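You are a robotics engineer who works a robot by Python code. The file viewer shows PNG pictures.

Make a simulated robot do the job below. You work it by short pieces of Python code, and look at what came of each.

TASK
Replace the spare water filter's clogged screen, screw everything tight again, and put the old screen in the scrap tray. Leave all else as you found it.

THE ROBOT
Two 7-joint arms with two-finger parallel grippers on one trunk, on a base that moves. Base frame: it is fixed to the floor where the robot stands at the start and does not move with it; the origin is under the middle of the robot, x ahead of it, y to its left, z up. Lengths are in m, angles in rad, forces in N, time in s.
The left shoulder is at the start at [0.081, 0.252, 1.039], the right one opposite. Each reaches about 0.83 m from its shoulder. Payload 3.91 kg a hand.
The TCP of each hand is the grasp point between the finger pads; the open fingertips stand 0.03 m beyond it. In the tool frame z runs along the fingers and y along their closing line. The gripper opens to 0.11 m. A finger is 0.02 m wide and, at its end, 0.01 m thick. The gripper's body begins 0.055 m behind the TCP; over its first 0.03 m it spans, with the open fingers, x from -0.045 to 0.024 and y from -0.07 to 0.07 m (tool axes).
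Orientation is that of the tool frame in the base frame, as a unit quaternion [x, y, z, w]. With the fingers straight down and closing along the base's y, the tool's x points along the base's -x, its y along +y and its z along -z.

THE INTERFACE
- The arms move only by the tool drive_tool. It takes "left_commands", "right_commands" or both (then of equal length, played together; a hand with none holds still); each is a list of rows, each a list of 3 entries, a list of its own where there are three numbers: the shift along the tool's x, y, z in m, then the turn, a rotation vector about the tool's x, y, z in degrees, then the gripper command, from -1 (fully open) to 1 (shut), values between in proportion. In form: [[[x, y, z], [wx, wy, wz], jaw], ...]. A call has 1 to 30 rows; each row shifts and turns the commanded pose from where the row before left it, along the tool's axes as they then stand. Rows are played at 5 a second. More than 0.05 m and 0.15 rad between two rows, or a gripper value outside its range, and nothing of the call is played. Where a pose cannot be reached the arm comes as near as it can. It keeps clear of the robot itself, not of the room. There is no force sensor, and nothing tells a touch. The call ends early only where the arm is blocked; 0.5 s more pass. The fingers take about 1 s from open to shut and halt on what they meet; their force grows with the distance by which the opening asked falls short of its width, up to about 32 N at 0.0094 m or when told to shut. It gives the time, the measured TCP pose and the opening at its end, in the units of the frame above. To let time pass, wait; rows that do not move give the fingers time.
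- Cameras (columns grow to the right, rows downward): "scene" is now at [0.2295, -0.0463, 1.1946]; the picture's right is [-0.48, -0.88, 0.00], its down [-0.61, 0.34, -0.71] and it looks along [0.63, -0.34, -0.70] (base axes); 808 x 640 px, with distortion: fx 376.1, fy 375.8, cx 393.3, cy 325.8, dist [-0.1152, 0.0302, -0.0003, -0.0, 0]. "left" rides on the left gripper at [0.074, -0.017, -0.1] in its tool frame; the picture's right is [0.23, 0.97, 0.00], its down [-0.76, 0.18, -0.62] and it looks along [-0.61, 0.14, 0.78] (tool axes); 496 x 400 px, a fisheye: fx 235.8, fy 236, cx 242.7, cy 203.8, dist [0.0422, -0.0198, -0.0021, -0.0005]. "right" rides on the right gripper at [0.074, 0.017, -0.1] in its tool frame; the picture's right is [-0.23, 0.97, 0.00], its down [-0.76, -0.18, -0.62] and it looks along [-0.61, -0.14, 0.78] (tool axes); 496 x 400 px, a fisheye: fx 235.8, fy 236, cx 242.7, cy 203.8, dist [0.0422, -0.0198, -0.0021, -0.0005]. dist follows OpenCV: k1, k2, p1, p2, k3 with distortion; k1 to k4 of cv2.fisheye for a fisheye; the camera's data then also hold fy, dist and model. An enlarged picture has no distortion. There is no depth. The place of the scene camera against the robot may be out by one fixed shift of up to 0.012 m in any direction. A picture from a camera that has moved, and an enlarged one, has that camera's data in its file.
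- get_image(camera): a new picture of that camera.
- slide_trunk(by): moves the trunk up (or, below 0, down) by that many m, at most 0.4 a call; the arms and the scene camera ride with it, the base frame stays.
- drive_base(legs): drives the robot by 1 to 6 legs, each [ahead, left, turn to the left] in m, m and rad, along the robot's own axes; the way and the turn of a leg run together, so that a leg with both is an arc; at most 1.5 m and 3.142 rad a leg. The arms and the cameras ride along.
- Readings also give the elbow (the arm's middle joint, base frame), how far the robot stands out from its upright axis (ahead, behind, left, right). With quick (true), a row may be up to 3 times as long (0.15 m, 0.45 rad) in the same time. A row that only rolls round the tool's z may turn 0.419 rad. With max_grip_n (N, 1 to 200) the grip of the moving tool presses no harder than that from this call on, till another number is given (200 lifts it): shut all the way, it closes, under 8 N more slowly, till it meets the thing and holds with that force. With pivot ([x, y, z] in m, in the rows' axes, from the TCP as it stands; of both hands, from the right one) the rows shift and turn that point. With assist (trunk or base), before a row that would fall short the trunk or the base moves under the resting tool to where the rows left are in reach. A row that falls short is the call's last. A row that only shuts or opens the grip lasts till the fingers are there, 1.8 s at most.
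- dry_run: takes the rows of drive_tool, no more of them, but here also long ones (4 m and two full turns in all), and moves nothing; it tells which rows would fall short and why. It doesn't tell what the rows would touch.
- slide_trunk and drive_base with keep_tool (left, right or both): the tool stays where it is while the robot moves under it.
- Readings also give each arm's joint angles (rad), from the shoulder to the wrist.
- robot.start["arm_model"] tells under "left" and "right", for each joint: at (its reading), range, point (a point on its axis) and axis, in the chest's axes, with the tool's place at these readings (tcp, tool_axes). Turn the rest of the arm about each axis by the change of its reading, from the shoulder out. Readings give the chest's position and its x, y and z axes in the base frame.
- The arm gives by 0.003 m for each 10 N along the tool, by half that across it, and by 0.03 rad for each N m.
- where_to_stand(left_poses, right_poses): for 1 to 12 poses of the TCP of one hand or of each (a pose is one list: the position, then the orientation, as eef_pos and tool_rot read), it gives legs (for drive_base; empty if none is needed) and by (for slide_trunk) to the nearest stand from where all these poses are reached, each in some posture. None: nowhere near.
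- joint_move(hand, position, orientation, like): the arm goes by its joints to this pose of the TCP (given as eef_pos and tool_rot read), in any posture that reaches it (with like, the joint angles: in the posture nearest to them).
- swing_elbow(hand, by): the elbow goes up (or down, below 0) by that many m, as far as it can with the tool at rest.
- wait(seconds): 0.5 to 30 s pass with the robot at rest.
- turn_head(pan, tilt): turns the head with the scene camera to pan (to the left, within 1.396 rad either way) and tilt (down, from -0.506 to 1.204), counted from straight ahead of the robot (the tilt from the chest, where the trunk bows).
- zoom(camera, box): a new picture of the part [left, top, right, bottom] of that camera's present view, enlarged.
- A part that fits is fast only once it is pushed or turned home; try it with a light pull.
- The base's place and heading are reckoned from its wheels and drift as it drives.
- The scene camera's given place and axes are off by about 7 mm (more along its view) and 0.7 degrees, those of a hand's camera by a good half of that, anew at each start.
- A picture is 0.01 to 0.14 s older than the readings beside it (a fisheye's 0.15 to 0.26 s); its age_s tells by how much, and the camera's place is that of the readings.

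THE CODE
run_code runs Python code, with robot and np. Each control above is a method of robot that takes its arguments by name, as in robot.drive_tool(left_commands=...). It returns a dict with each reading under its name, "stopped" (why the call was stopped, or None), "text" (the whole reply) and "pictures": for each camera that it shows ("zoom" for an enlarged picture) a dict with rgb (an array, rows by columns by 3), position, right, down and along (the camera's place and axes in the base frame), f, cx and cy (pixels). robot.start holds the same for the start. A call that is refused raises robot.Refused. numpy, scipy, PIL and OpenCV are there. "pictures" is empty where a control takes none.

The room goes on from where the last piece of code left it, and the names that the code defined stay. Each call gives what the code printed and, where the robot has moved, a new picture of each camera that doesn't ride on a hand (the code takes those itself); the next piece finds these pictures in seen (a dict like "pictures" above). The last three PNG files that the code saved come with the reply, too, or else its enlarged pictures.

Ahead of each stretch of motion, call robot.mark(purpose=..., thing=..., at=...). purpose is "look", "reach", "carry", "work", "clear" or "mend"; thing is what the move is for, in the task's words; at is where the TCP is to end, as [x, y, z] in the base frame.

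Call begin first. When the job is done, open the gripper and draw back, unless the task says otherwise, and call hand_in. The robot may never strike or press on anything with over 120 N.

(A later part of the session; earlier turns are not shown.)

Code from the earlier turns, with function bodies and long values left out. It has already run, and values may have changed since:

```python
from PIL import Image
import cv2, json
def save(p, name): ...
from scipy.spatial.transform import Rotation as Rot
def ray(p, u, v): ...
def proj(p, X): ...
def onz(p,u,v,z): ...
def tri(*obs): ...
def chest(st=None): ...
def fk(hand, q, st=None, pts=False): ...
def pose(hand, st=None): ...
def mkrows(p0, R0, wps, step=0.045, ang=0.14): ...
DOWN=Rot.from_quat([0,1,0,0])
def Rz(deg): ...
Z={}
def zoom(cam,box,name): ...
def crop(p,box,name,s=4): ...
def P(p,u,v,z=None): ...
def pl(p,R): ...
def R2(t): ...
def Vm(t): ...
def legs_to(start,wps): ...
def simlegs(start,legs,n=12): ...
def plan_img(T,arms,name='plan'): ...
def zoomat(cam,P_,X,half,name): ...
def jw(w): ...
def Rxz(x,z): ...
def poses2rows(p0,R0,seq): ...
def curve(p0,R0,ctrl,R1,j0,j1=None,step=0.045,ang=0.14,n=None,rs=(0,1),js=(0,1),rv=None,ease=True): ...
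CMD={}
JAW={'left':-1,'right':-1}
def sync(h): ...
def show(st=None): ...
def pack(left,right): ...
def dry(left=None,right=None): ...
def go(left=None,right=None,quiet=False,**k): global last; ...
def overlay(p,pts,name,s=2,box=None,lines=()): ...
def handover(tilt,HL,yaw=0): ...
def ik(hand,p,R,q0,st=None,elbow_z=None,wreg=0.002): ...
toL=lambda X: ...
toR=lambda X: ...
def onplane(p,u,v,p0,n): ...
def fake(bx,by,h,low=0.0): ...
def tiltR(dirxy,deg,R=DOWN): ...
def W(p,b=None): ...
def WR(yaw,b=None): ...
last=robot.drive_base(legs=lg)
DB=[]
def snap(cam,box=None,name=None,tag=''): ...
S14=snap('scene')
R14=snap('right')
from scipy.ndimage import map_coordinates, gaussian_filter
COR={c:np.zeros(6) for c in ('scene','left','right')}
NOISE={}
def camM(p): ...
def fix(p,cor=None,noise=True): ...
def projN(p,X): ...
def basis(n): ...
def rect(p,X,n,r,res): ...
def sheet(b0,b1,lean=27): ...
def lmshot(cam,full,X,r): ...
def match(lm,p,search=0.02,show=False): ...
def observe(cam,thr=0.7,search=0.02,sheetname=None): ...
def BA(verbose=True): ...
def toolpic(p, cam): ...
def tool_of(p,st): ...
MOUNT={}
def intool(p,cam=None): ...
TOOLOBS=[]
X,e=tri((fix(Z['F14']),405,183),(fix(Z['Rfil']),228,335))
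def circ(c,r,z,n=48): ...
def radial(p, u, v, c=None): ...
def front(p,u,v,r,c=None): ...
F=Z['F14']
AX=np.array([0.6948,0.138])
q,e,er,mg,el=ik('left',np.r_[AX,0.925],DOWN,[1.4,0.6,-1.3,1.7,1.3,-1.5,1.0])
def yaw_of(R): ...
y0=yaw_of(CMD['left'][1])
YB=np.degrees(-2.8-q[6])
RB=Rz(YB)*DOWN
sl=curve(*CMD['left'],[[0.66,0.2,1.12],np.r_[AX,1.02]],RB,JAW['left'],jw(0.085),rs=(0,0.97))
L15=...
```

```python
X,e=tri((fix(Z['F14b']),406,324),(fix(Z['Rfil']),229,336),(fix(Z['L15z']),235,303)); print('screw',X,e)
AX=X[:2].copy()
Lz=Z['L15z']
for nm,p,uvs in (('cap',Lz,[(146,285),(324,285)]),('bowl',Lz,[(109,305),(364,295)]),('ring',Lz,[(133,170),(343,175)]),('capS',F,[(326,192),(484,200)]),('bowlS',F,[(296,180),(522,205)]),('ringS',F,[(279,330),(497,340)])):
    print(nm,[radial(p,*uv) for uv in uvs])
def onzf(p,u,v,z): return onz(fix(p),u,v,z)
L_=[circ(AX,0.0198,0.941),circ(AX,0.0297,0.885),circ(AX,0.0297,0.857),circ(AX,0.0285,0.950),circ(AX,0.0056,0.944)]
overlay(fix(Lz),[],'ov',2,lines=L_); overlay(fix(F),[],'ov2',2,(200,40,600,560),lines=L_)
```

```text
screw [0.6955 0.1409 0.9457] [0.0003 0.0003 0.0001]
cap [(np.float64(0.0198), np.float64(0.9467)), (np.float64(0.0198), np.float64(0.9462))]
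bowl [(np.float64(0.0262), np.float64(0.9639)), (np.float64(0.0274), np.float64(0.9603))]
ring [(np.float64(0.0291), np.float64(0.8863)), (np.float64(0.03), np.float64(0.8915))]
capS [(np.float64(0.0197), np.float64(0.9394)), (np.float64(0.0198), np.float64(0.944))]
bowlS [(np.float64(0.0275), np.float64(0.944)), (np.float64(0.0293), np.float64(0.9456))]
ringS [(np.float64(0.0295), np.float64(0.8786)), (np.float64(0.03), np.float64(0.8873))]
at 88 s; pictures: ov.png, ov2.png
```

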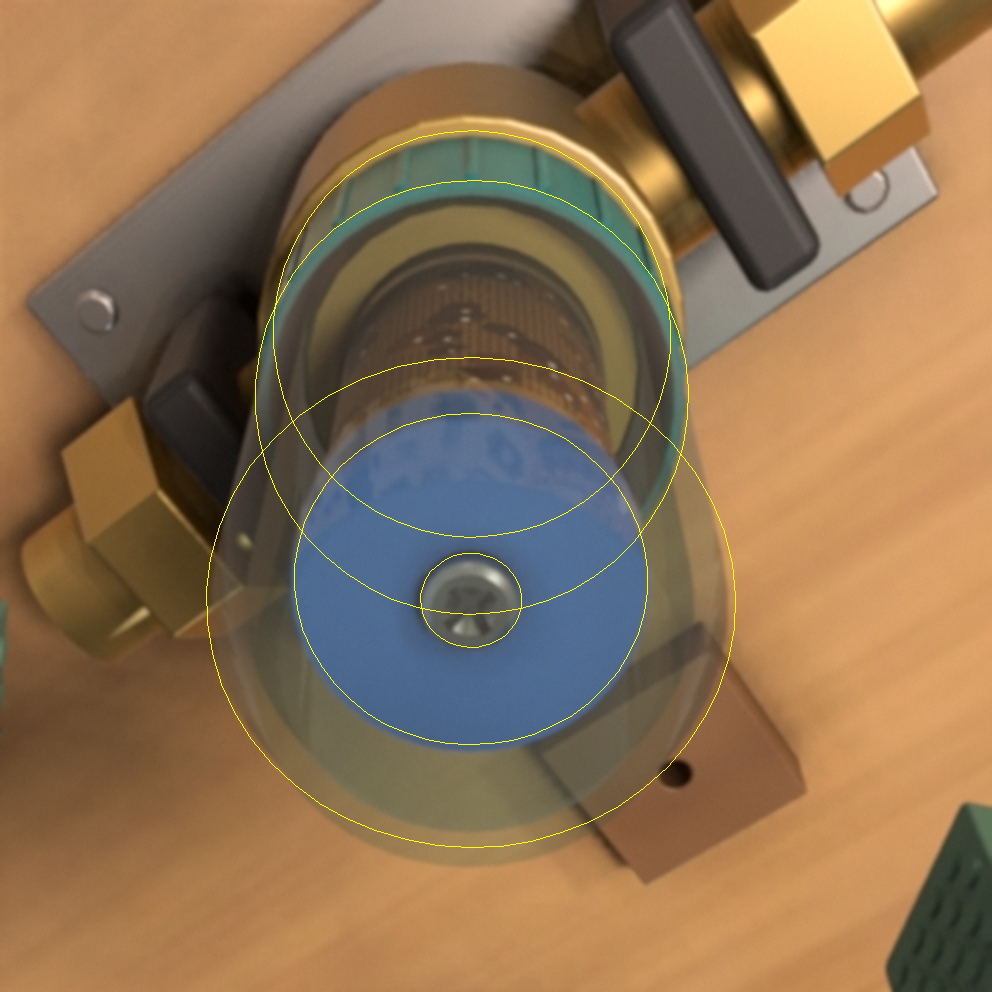

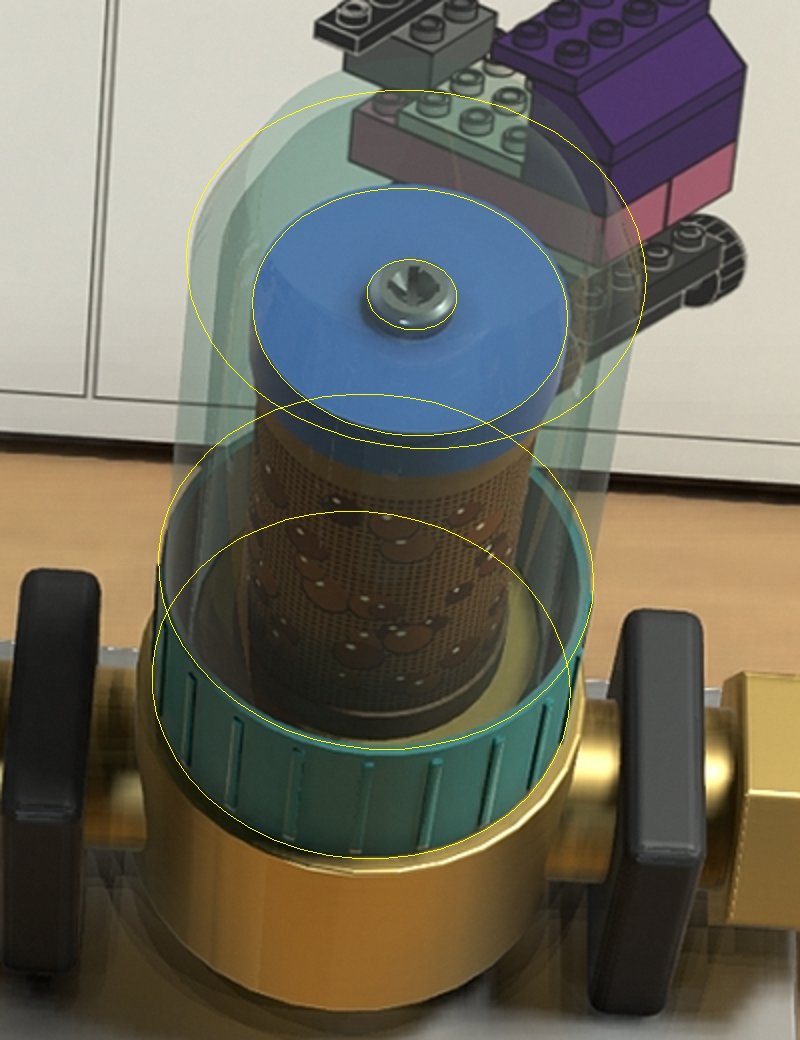

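```python
AX=np.array([0.6955,0.1407])
def picpose(p,noise=True):
    # tool pose implied by a hand picture (less the fitted noise)
    f=fix(p,NOISE.get((p['cam'],p['t']),np.zeros(6)) if noise else np.zeros(6)); M=np.c_[f['right'],f['down'],f['along']]
    Rt=M@MOUNT[p['cam']][1].T; return f['position']-Rt@MOUNT[p['cam']][0],Rot.from_matrix(Rt)
print(picpose(L15,False)[0],picpose(L15)[0],pose('left')[0],fk('left',last['left_joint angles'])[0])
CMD['left']=(0.5*(picpose(L15)[0]+pose('left')[0]),CMD['left'][1])
g=np.r_[AX,0.927]
go(left=curve(*CMD['left'],[np.r_[AX,0.99],g],RB,jw(0.085),jw(0.075),step=0.035,js=(0.5,1)))
go(left=[(g,RB,1.0)])
L16=observe('left'); BA()
snap('scene',[358,235,493,365],'F16')
```

```text
[0.6967 0.1386 1.0192] [0.6967 0.1383 1.0194] [0.6973 0.1392 1.019 ] [0.6969 0.1389 1.0197]
left: [0.6953 0.1418 0.928 ] w=0.0752 q=[1.604, 0.171, -1.583, 1.377, 1.36, -1.478, -2.756] err(mm)=[-0.2  1.1  1. ] rot(deg)=[ 0.1  -0.05  0.11]
right: [ 0.5452 -0.186   1.1495] w=0.0291 q=[1.695, 1.208, -1.025, 2.18, 1.78, -1.937, 0.995] err(mm)=[ 1.  -0.1 -0.6] rot(deg)=[0. 0. 0.]
t 89.2 chest [0.2181, 0.16, 1.2328] stopped None [("left joints allow a turn about the tool's z of", [0.175, -6.109])]
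left: [0.6957 0.142  0.9282] w=0.0568 q=[1.604, 0.171, -1.583, 1.377, 1.358, -1.478, -2.756] err(mm)=[0.2 1.3 1.2] rot(deg)=[ 0.1  -0.05  0.11]
right: [ 0.5453 -0.1859  1.1495] w=0.0291 q=[1.695, 1.208, -1.025, 2.18, 1.78, -1.937, 0.995] err(mm)=[ 1.1  0.  -0.6] rot(deg)=[ 0.   -0.    0.11]
t 90.3 chest [0.2182, 0.1601, 1.2328] stopped None [("left joints allow a turn about the tool's z of", [0.175, -6.109])]
left ['pram3:0.92', 'pram6:0.94']
scene mm [-8.9 -2.5 12.5] deg [ 0.18  0.29 -0.49] sd [1.7 2.9 1.4] [0.27 0.19 0.16]
left mm [-1.7 -1.5 -7.2] deg [0.23 0.37 0.07] sd [0.8 0.7 1.1] [0.13 0.13 0.14]
right mm [1.7 5.1 4.5] deg [-0.01  0.26  0.23] sd [0.8 0.8 1.3] [0.18 0.17 0.14]
n 40 rms mm 0.13 worst [('pram6', 'left', np.float64(0.3)), ('hole', 'right', np.float64(0.3)), ('pram6', 'right', np.float64(0.2)), ('pram3', 'left', np.float64(0.2))]
hole [0.5916 0.1689 0.8127] [0.6 0.6 1.2]
new [0.673  0.4309 0.8601] [0.9 0.8 1.5]
grn [0.5403 0.2567 0.8524] [0.6 0.6 1.2]
mb1 [ 0.6407 -0.1571  0.8038] [1.  0.9 1.4]
at 90 s; pictures: scene, F16.png
```

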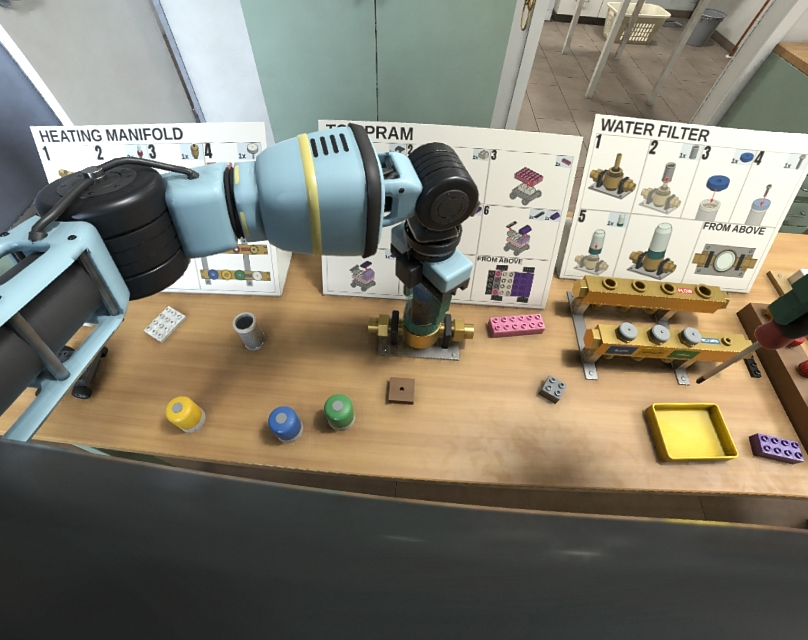

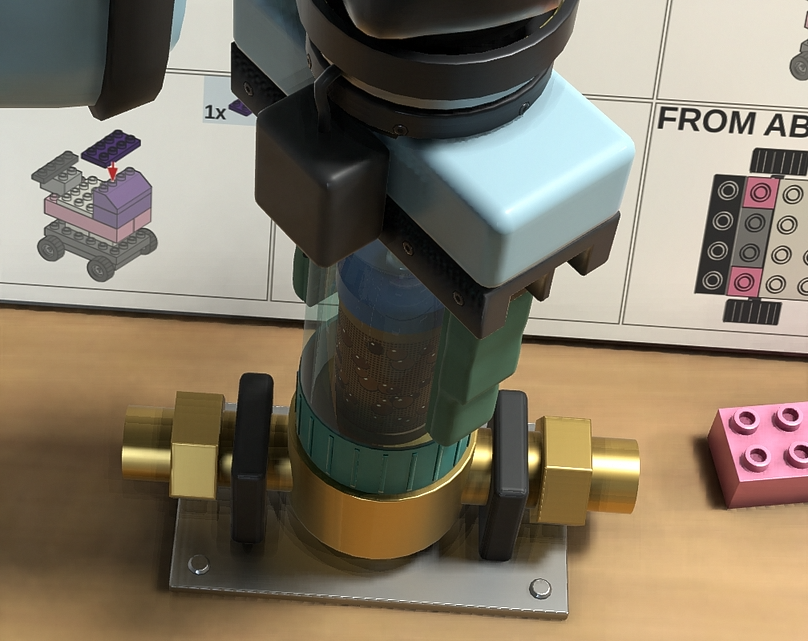

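```python
def roll(h,deg,dz=0.0,jaw=None,step=23.5,start=None):
    """turn about the vertical by deg (+ is counter-clockwise from above)"""
    p,R=start or CMD[h]; jaw=JAW[h] if jaw is None else jaw
    if dz!=0: step=min(step,8.5)
    n=int(np.ceil(abs(deg)/step-1e-9)); seq=[]
    for k in range(1,n+1): seq.append((p+np.array([0,0,dz*k/n]),R*Rot.from_rotvec([0,0,-np.radians(deg)*k/n]),jaw))
    return seq
robot.mark(purpose='work', thing='filter bowl', at=[*AX,0.93])
go(left=roll('left',51,0.0008))
observe('left')
snap('scene',[385,295,465,358],'F17')
crop(Z['F16'],(250,330,530,560),'c6',3)
```

```text
left: [0.6957 0.141  0.9286] w=0.0559 q=[1.571, 0.171, -1.529, 1.382, 1.311, -1.517, -1.873] err(mm)=[0.2 0.3 0.8] rot(deg)=[ 0.   -0.23  0.07]
right: [ 0.5452 -0.1866  1.1485] w=0.0291 q=[1.696, 1.208, -1.023, 2.18, 1.78, -1.939, 0.995] err(mm)=[ 1.  -0.7 -1.6] rot(deg)=[0. 0. 0.]
t 91.9 chest [0.2181, 0.1582, 1.233] stopped None [("left joints allow a turn about the tool's z of", [1.047, -5.236])]
left []
at 92 s; pictures: scene, F17.png, c6.png
```

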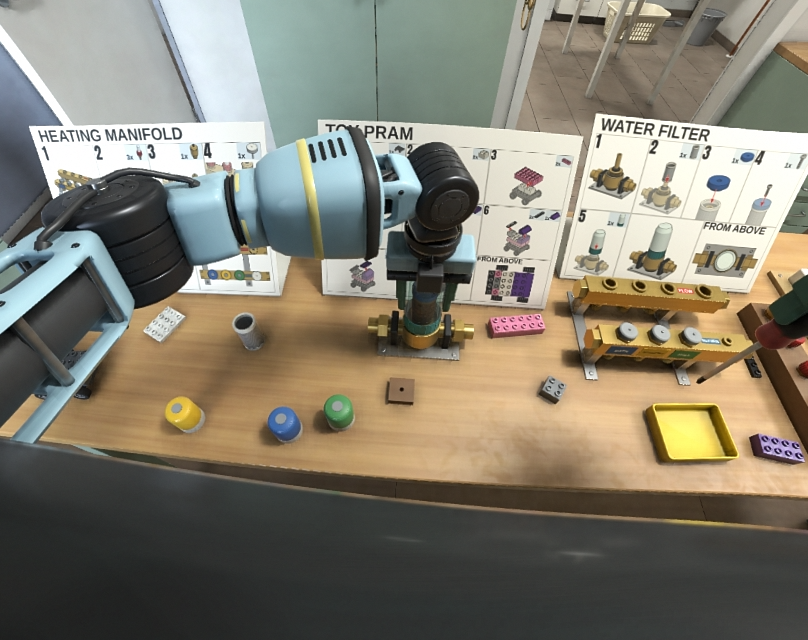

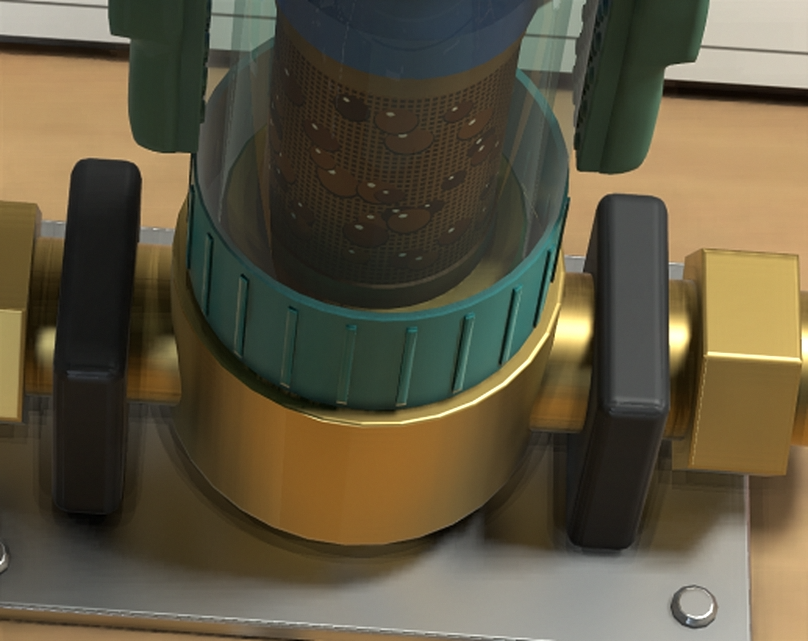

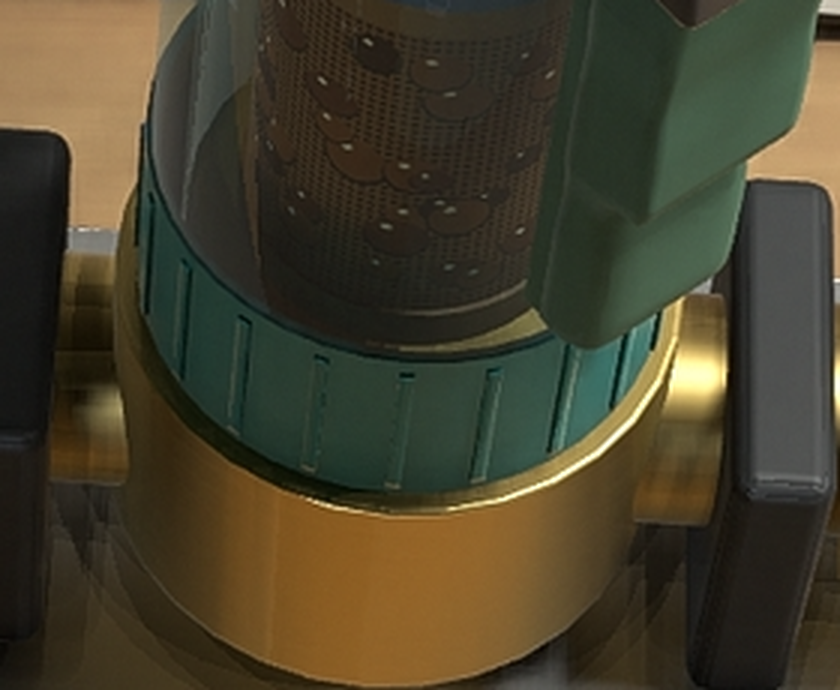

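```python
def unwrap(p,r,z0,z1,a0=110,a1=250,da=0.15,dz=0.0001,c=None):
    c=AX if c is None else c; f=fix(p,COR[p['cam']]+NOISE.get((p['cam'],p['t']),0)); a=np.radians(np.arange(a0,a1,da)); z=np.arange(z1,z0,-dz)
    G=np.stack(np.broadcast_arrays(c[0]+r*np.cos(a)[None,:],c[1]+r*np.sin(a)[None,:],z[:,None]),-1); uv=projN(f,G)
    return cv2.remap(p['rgb'],uv[...,0].astype(np.float32),uv[...,1].astype(np.float32),cv2.INTER_CUBIC)
def scene_same(p,ref=None):
    # the scene camera has not moved: give the picture the pose of the calibrated one
    ref=ref or S14; q=dict(p)
    for k in ('position','right','down','along','t'): q[k]=ref[k]
    return q
def ringcmp(names,out='ring'):
    Image.fromarray(np.vstack([unwrap(scene_same(Z[n]),0.030,0.852,0.89,dz=0.00015) for n in names])).save(out+'.png')
ringcmp(['F14','F16','F17'])
```

```text
at 92 s; pictures: ring.png
```

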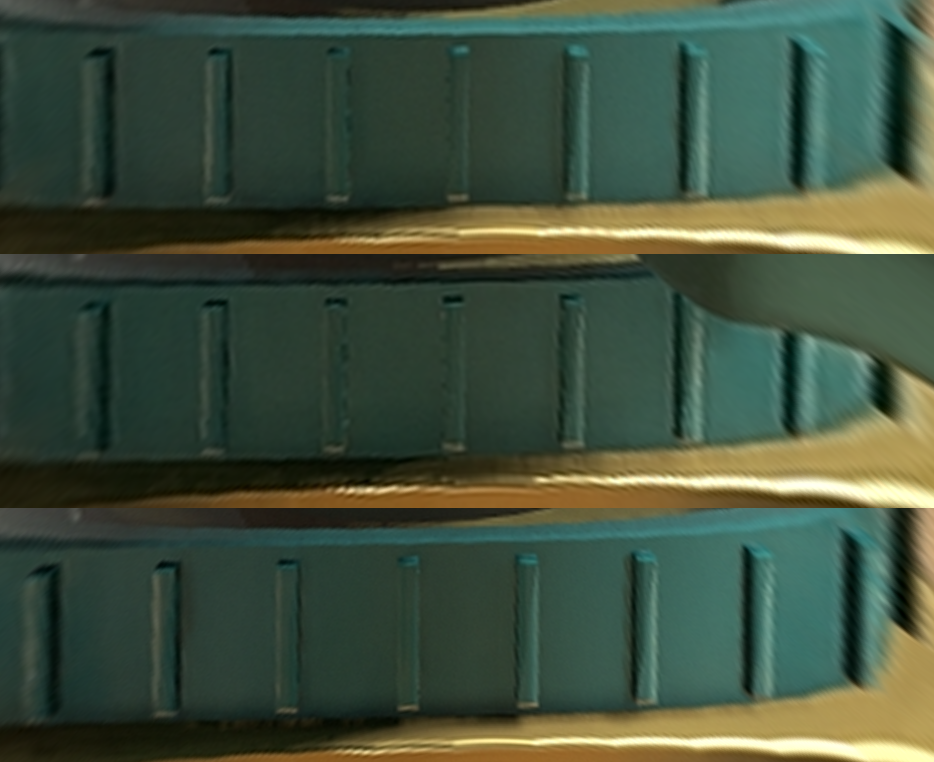

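```python
def lift_roll(h,dz,deg,first=8.0,jaw=None):
    s=np.sign(deg); a=roll(h,s*first,dz,jaw) if dz!=0 else []
    rest=deg-s*first if dz!=0 else deg
    return a+roll(h,rest,0,jaw,start=(a[-1][0],a[-1][1]) if a else None)
def pack(left,right):
    n=max(len(left or []),len(right or [])); kw={}
    for h,seq in (('left',left),('right',right)):
        if seq:
            seq=list(seq)+[seq[-1]]*(n-len(seq)); rows=poses2rows(*CMD[h],seq)
            kw[h+'_commands']=[[[round(x,7)+0.0 for x in r[0]],[round(x,6)+0.0 for x in r[1]],r[2]] for r in rows]
    return kw
go(left=lift_roll('left',0.0025,270))
observe('left'); 
snap('scene',[385,295,465,358],'F18'); ringcmp(['F14','F18'])
```

```text
left: [0.6955 0.1399 0.9296] w=0.0559 q=[1.216, 0.056, -0.995, 1.379, 0.826, -1.873, 2.648] err(mm)=[ 0.  -0.8 -0.7] rot(deg)=[ 0.   -0.16  0.24]
right: [ 0.5451 -0.1866  1.1485] w=0.0291 q=[1.696, 1.208, -1.023, 2.18, 1.78, -1.939, 0.995] err(mm)=[ 0.9 -0.7 -1.6] rot(deg)=[0. 0. 0.]
t 94.9 chest [0.218, 0.1582, 1.233] stopped None [("left joints allow a turn about the tool's z of", [5.76, -0.524])]
left ['hole:0.96', 'pram3:0.73', 'pram4:0.98', 'pram6:0.82']
at 95 s; pictures: scene, F18.png, ring.png
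```

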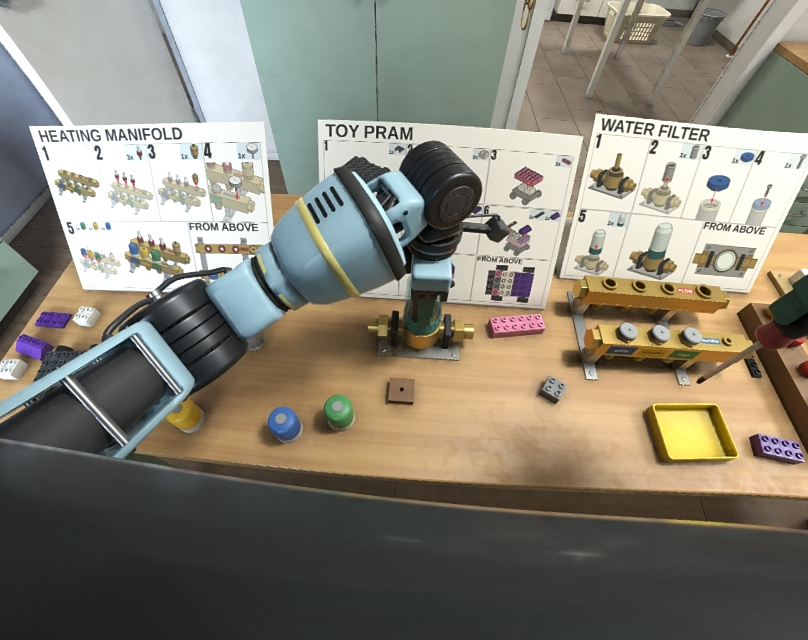

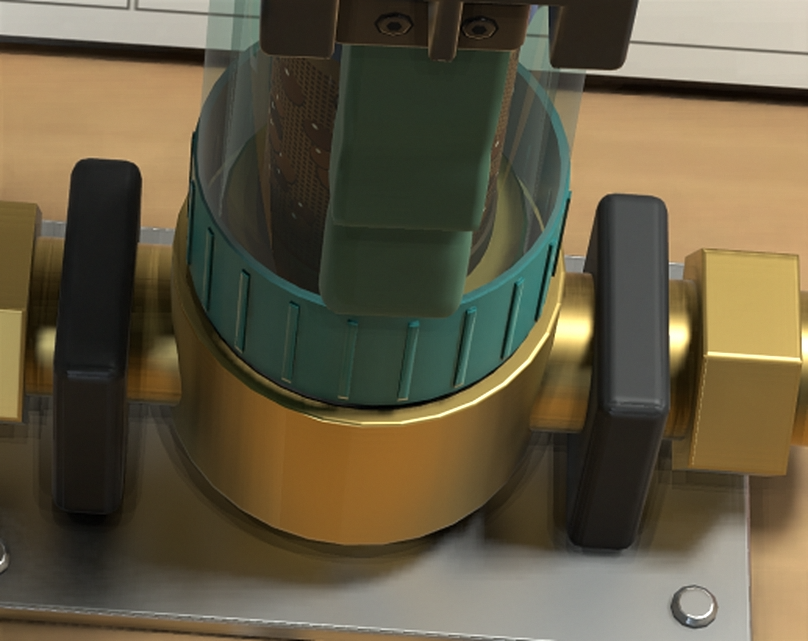

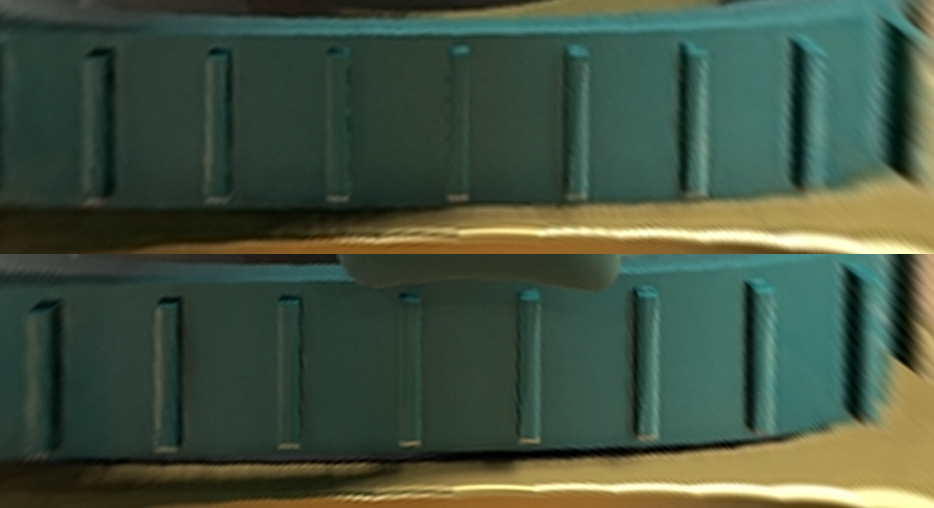

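```python
print(last['left_elbow'])
def regrip(h,deg,wopen,z=None):
    p,R=CMD[h]; p=p.copy()
    if z is not None: p[2]=z
    s=[(p,R,jw(wopen))] if z is None else [(CMD[h][0],R,jw(wopen)),(p,R*Rot.from_rotvec([0,0,-np.radians(np.sign(deg)*8)]),jw(wopen))]
    rest=deg if z is None else deg-np.sign(deg)*8
    s+=roll(h,rest,0,jw(wopen),start=(s[-1][0],s[-1][1]))
    return s+[(s[-1][0],s[-1][1],1.0)]
BOWL_TURN=317
go(left=regrip('left',-321,0.068))
z0=last['left_eef_pos'][2]
go(left=lift_roll('left',0.004,321)); BOWL_TURN+=321
print('rise',last['left_eef_pos'][2]-z0,last['left_elbow'])
snap('scene',[385,295,465,358],'F19'); ringcmp(['F14','F19'])
```

```text
[0.528, 0.3879, 1.0503]
left: [0.6944 0.1412 0.93  ] w=0.0571 q=[1.609, 0.171, -1.578, 1.384, 1.356, -1.489, -2.756] err(mm)=[-1.1  0.5 -0.3] rot(deg)=[ 0.37 -0.3  -0.04]
right: [ 0.5447 -0.1853  1.149 ] w=0.0291 q=[1.696, 1.208, -1.023, 2.18, 1.78, -1.939, 0.995] err(mm)=[ 0.5  0.6 -1.1] rot(deg)=[ 0.   -0.    0.11]
t 99.4 chest [0.2181, 0.1593, 1.2315] stopped None [("left joints allow a turn about the tool's z of", [0.175, -6.109])]
left: [0.6958 0.1414 0.932 ] w=0.057 q=[1.232, 0.065, -1.012, 1.384, 0.846, -1.871, 2.656] err(mm)=[ 0.3  0.7 -2.3] rot(deg)=[ 0.16 -0.16 -0.08]
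right: [ 0.5452 -0.1856  1.1488] w=0.0288 q=[1.695, 1.208, -1.025, 2.18, 1.78, -1.939, 0.995] err(mm)=[ 1.   0.3 -1.3] rot(deg)=[ 0.   -0.    0.11]
t 102.9 chest [0.2185, 0.1589, 1.2316] stopped None [("left joints allow a turn about the tool's z of", [5.76, -0.524])]
rise 0.0020000000000000018 [0.5342, 0.3945, 1.0519]
at 103 s; pictures: scene, F19.png, ring.png
```

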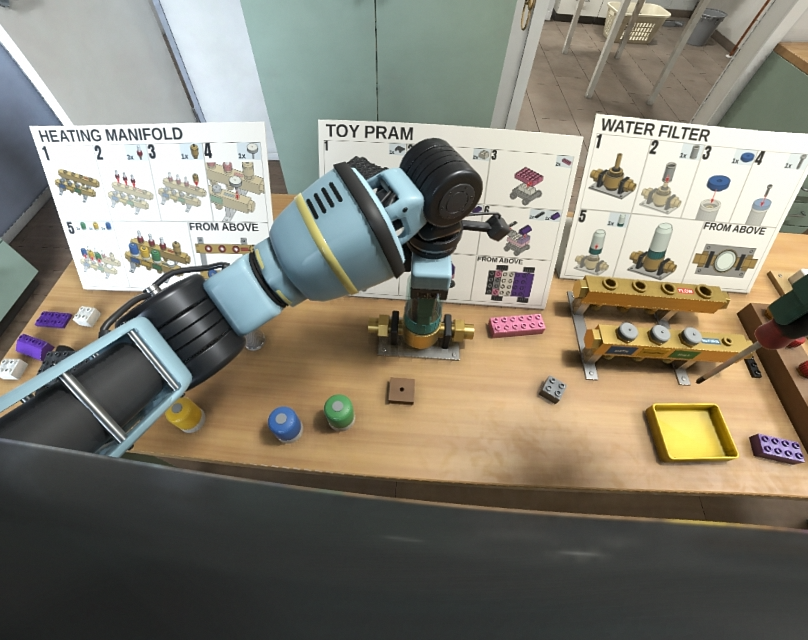

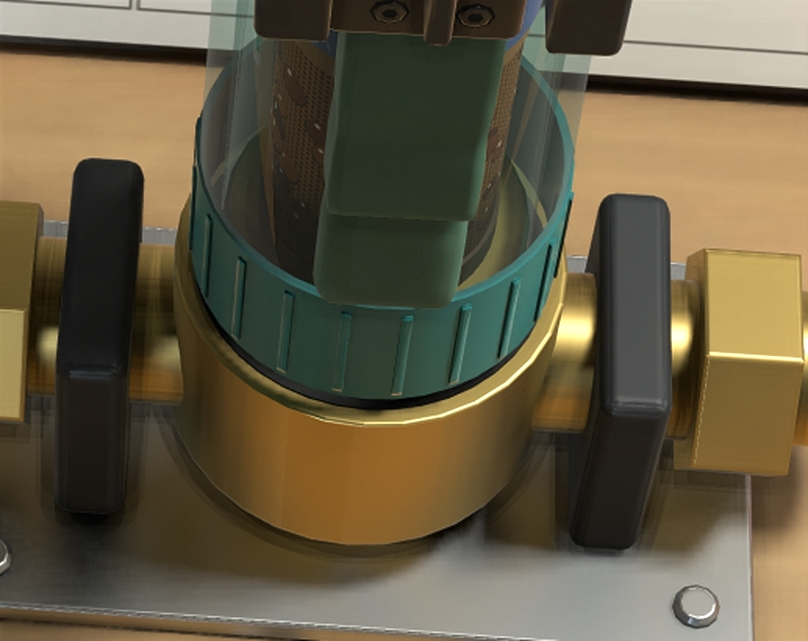

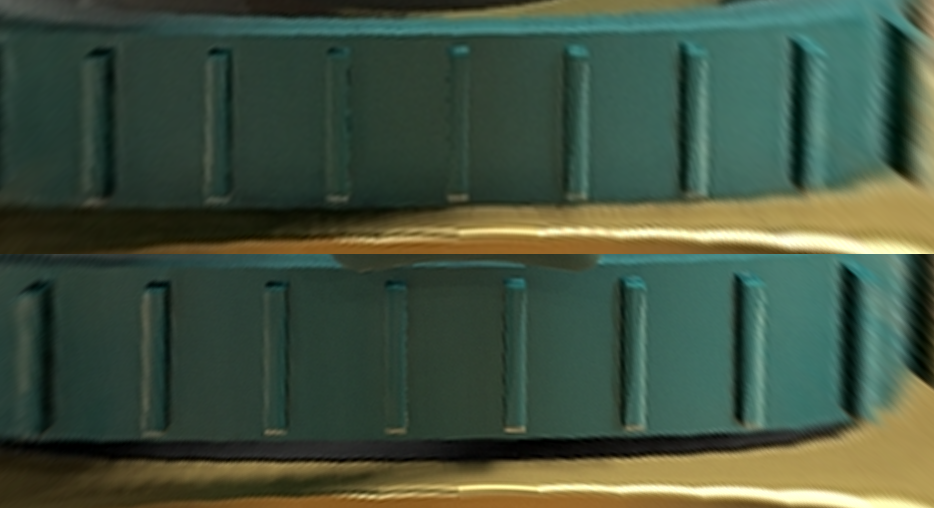

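```python
go(left=regrip('left',-321,0.068,z=0.9315))
z0=last['left_eef_pos'][2]
go(left=lift_roll('left',0.005,321)); BOWL_TURN+=321
print('rise',last['left_eef_pos'][2]-z0,last['left_elbow'])
snap('scene',[385,295,465,358],'F20'); ringcmp(['F14','F20'])
```

```text
left: [0.6945 0.1409 0.9306] w=0.0581 q=[1.614, 0.175, -1.578, 1.389, 1.36, -1.489, -2.751] err(mm)=[-1.   0.2 -0.9] rot(deg)=[ 0.26 -0.25  0.11]
right: [ 0.5448 -0.1857  1.1489] w=0.0288 q=[1.698, 1.208, -1.021, 2.182, 1.782, -1.941, 0.997] err(mm)=[ 0.6  0.2 -1.2] rot(deg)=[0. 0. 0.]
t 107.6 chest [0.2186, 0.1603, 1.2314] stopped None [("left joints allow a turn about the tool's z of", [0.175, -6.109])]
left: [0.6953 0.1419 0.9321] w=0.0581 q=[1.25, 0.075, -1.04, 1.384, 0.876, -1.855, 2.679] err(mm)=[-0.2  1.2 -4.4] rot(deg)=[0.32 0.   0.41]
right: [ 0.5447 -0.186   1.149 ] w=0.0288 q=[1.693, 1.208, -1.025, 2.18, 1.778, -1.937, 0.995] err(mm)=[ 0.5 -0.1 -1.1] rot(deg)=[ 0.   -0.    0.11]
t 111.1 chest [0.2189, 0.1589, 1.2336] stopped None [("left joints allow a turn about the tool's z of", [5.76, -0.524])]
rise 0.0015000000000000568 [0.5345, 0.3979, 1.0574]
at 111 s; pictures: scene, F20.png, ring.png
```

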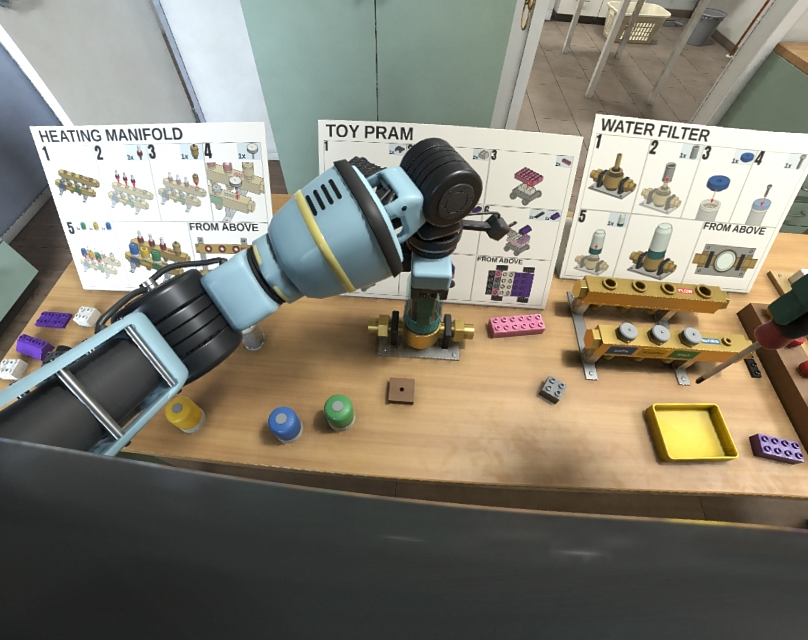

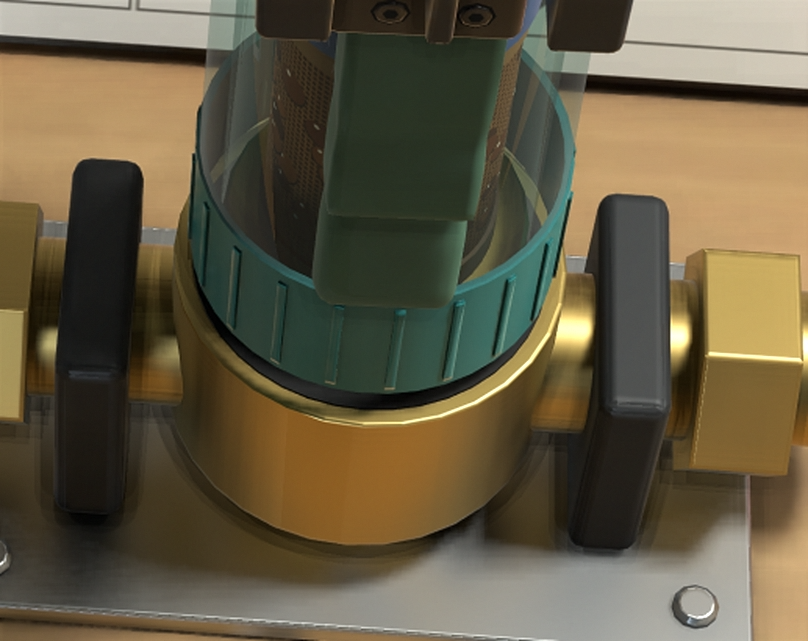

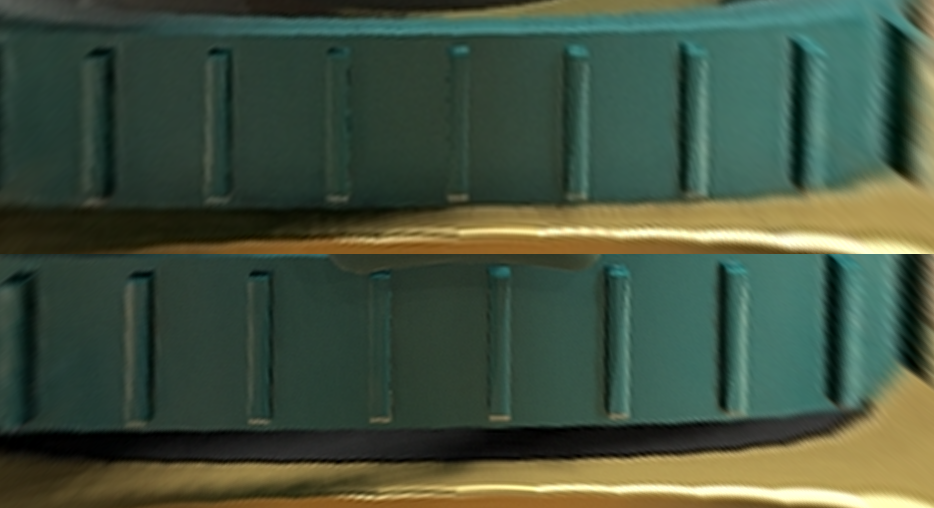

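```python
go(left=regrip('left',-321,0.068,z=0.9335))
z0=last['left_eef_pos'][2]
go(left=lift_roll('left',0.005,321)); BOWL_TURN+=321
print('rise',last['left_eef_pos'][2]-z0,last['left_elbow'])
snap('scene',[385,295,465,358],'F21'); ringcmp(['F14','F21'])
```

```text
left: [0.6956 0.1404 0.9334] w=0.0567 q=[1.614, 0.171, -1.58, 1.382, 1.365, -1.489, -2.758] err(mm)=[ 0.1 -0.3 -0.1] rot(deg)=[ 0.26 -0.25 -0.14]
right: [ 0.5457 -0.1865  1.1502] w=0.0288 q=[1.693, 1.208, -1.025, 2.18, 1.778, -1.937, 0.995] err(mm)=[ 1.5 -0.6  0.1] rot(deg)=[0. 0. 0.]
t 115.8 chest [0.2196, 0.1596, 1.2333] stopped None [("left joints allow a turn about the tool's z of", [0.175, -6.109])]
left: [0.6949 0.1412 0.9362] w=0.0564 q=[1.269, 0.079, -1.061, 1.382, 0.906, -1.848, 2.686] err(mm)=[-0.6  0.5 -2.3] rot(deg)=[0.32 0.16 0.08]
right: [ 0.5442 -0.1865  1.1493] w=0.0288 q=[1.695, 1.208, -1.025, 2.18, 1.78, -1.939, 0.995] err(mm)=[ 0.  -0.6 -0.8] rot(deg)=[ 0.   -0.    0.11]
t 119.3 chest [0.2199, 0.1591, 1.2324] stopped None [("left joints allow a turn about the tool's z of", [5.76, -0.349])]
rise 0.0028000000000000247 [0.5399, 0.3958, 1.0595]
at 119 s; pictures: scene, F21.png, ring.png
```

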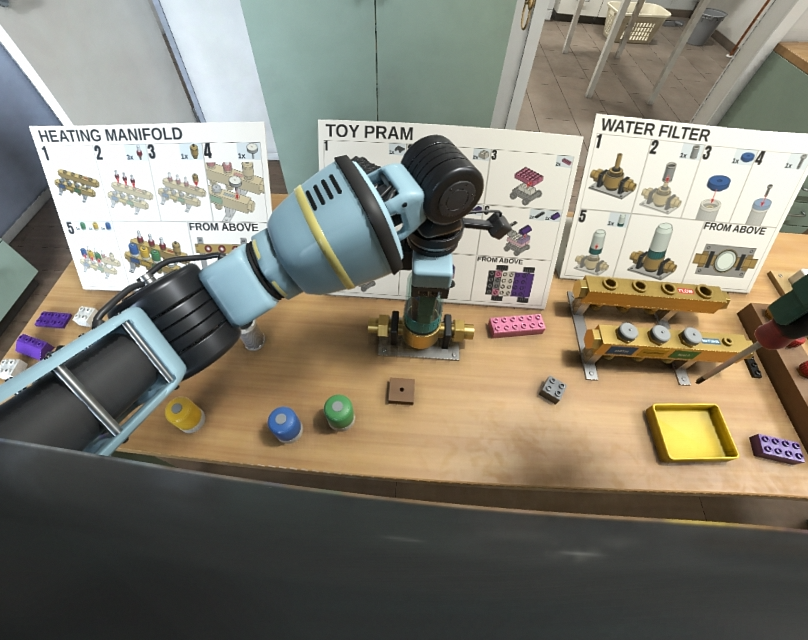

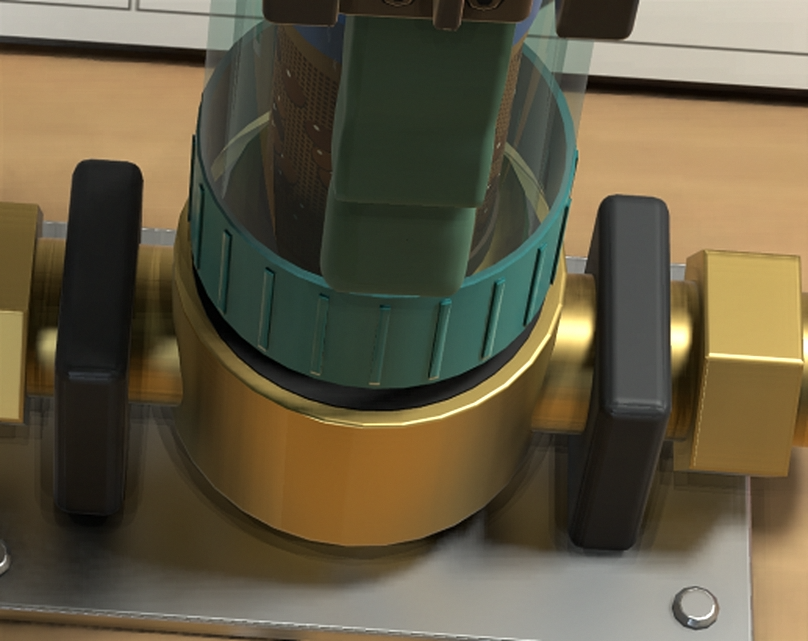

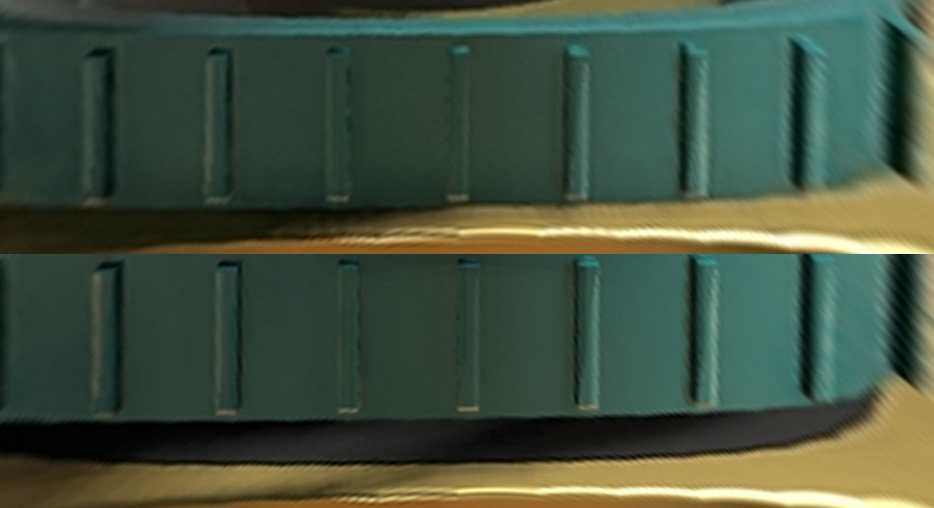

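```python
go(left=regrip('left',-321,0.068,z=0.9355))
z0=last['left_eef_pos'][2]
go(left=lift_roll('left',0.005,321)); BOWL_TURN+=321
print('rise',last['left_eef_pos'][2]-z0,last['left_elbow'])
snap('scene',[385,295,465,358],'F22')
def ringcmp(names,out='ring'):
    Image.fromarray(np.vstack([unwrap(scene_same(Z[n]),0.030,0.852,0.90,dz=0.00015) for n in names])).save(out+'.png')
ringcmp(['F21','F22'])
```

```text
left: [0.6944 0.1426 0.9365] w=0.0572 q=[1.632, 0.173, -1.593, 1.389, 1.379, -1.484, -2.744] err(mm)=[-1.1  1.9  1. ] rot(deg)=[ 0.26 -0.25  0.22]
right: [ 0.5451 -0.1869  1.1501] w=0.0288 q=[1.696, 1.208, -1.023, 2.18, 1.78, -1.939, 0.995] err(mm)=[ 0.9 -1.   0. ] rot(deg)=[ 0.   -0.    0.11]
t 124.4 chest [0.2199, 0.1593, 1.2324] stopped None [("left joints allow a turn about the tool's z of", [0.175, -6.109])]
left: [0.6949 0.141  0.9406] w=0.0568 q=[1.29, 0.089, -1.079, 1.391, 0.934, -1.843, 2.705] err(mm)=[-0.6  0.3  0.1] rot(deg)=[0.24 0.08 0.08]
right: [ 0.545  -0.1873  1.1499] w=0.0288 q=[1.696, 1.208, -1.023, 2.18, 1.78, -1.939, 0.995] err(mm)=[ 0.8 -1.4 -0.2] rot(deg)=[ 0.   -0.    0.11]
t 127.8 chest [0.2198, 0.1589, 1.2325] stopped None [("left joints allow a turn about the tool's z of", [5.76, -0.349])]
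rise 0.0040999999999999925 [0.5412, 0.3979, 1.0658]
at 128 s; pictures: scene, F22.png, ring.png
```

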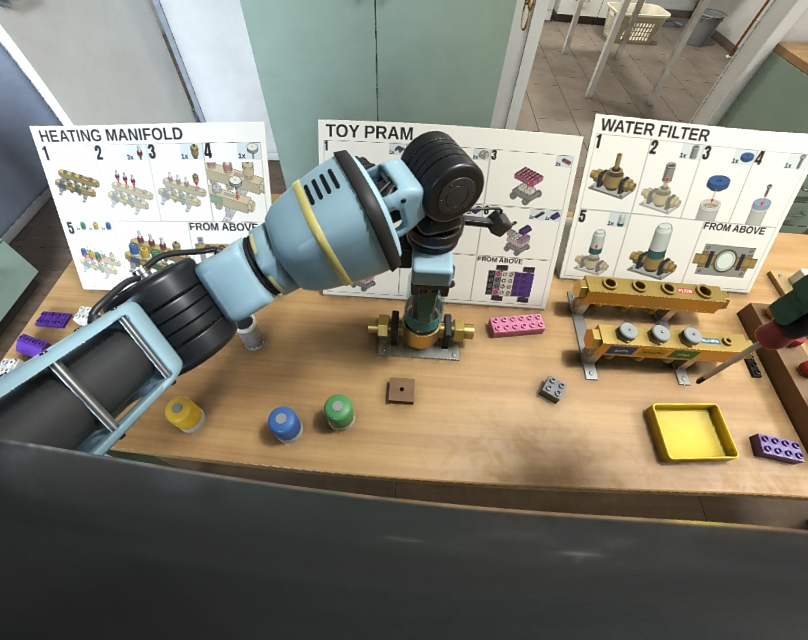

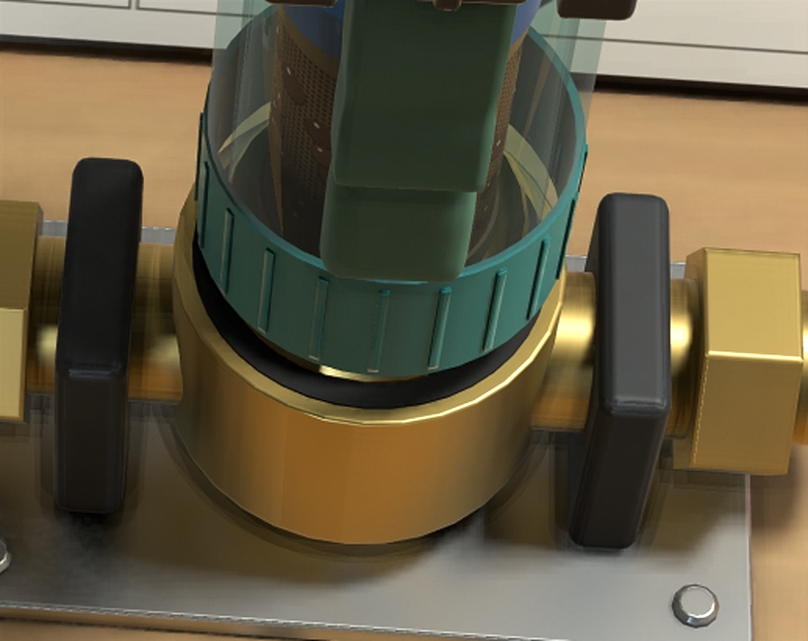

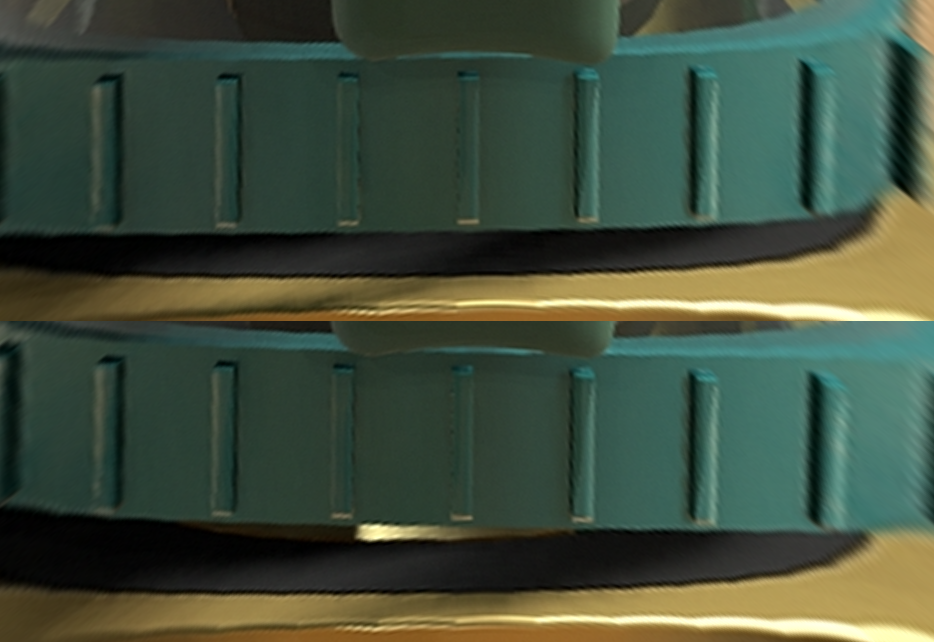

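```python
BOWL_FREE=dict(cmd=CMD['left'],q=last['left_joint angles'])
Sx=snap('scene'); Rx=snap('right')
zs=[]
for c in ([0.52,-0.03],[0.57,0.03],[0.54,-0.15],[0.52,0.09],[0.66,-0.02]):
    X0=np.r_[c,0.80]; a_=scene_same(lmshot('scene',Sx,X0,0.03)); b_=lmshot('right',Rx,X0,0.03); b_=scene_same(b_,R14)
    sc=[]; zz=np.arange(0.790,0.810,0.0005)
    for z in zz:
        g=lambda p:(lambda G:(gaussian_filter(G,1.5)-gaussian_filter(G,10))[15:-15,15:-15])(rect(fix(p),np.r_[c,z],[0,0,1],0.035,0.0005).mean(2))
        sc.append(np.corrcoef(g(a_).ravel(),g(b_).ravel())[0,1])
    print(c,zz[np.argmax(sc)].round(4),round(max(sc),2),round(min(sc),2))
BP=np.array([0.63,0.325])
for nm,p,yw in (('bowl',[*BP,0.871],0),('cap',[0.545,0.085,0.833],-45),('old',[0.54,0.0,0.865],-45),('new',[0.673,0.431,0.86],-45)):
    q,e,er,mg,el=ik('left',np.array(p),Rz(yw)*DOWN,[1.4,0.2,-1.3,1.5,1.2,-1.6,0.5]); print(nm,np.round(q,2),round(e,4),round(mg,2),el)
```

```text
[0.52, -0.03] 0.8045 0.4 0.18
[0.57, 0.03] 0.8005 0.57 0.27
[0.54, -0.15] 0.799 0.89 0.24
[0.52, 0.09] 0.804 0.51 0.07
[0.66, -0.02] 0.799 0.93 0.56
bowl [ 1.16  0.7  -1.24  1.89  1.06 -1.6   1.14] 0.0 0.4 [0.4775 0.5934 1.0653]
cap [ 1.21  0.07 -1.53  1.63  0.95 -1.59  0.79] 0.0 0.41 [0.5215 0.3927 1.0332]
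old [ 1.27 -0.18 -1.52  1.39  1.   -1.62  0.8 ] 0.0 0.22 [0.5192 0.308  1.0575]
new [ 1.26  0.9  -1.33  1.74  1.19 -1.42  0.08] 0.0 0.59 [0.4567 0.6436 1.1078]
at 128 s; pictures: 267_zoom.png, 268_zoom.png, 269_zoom.png
```

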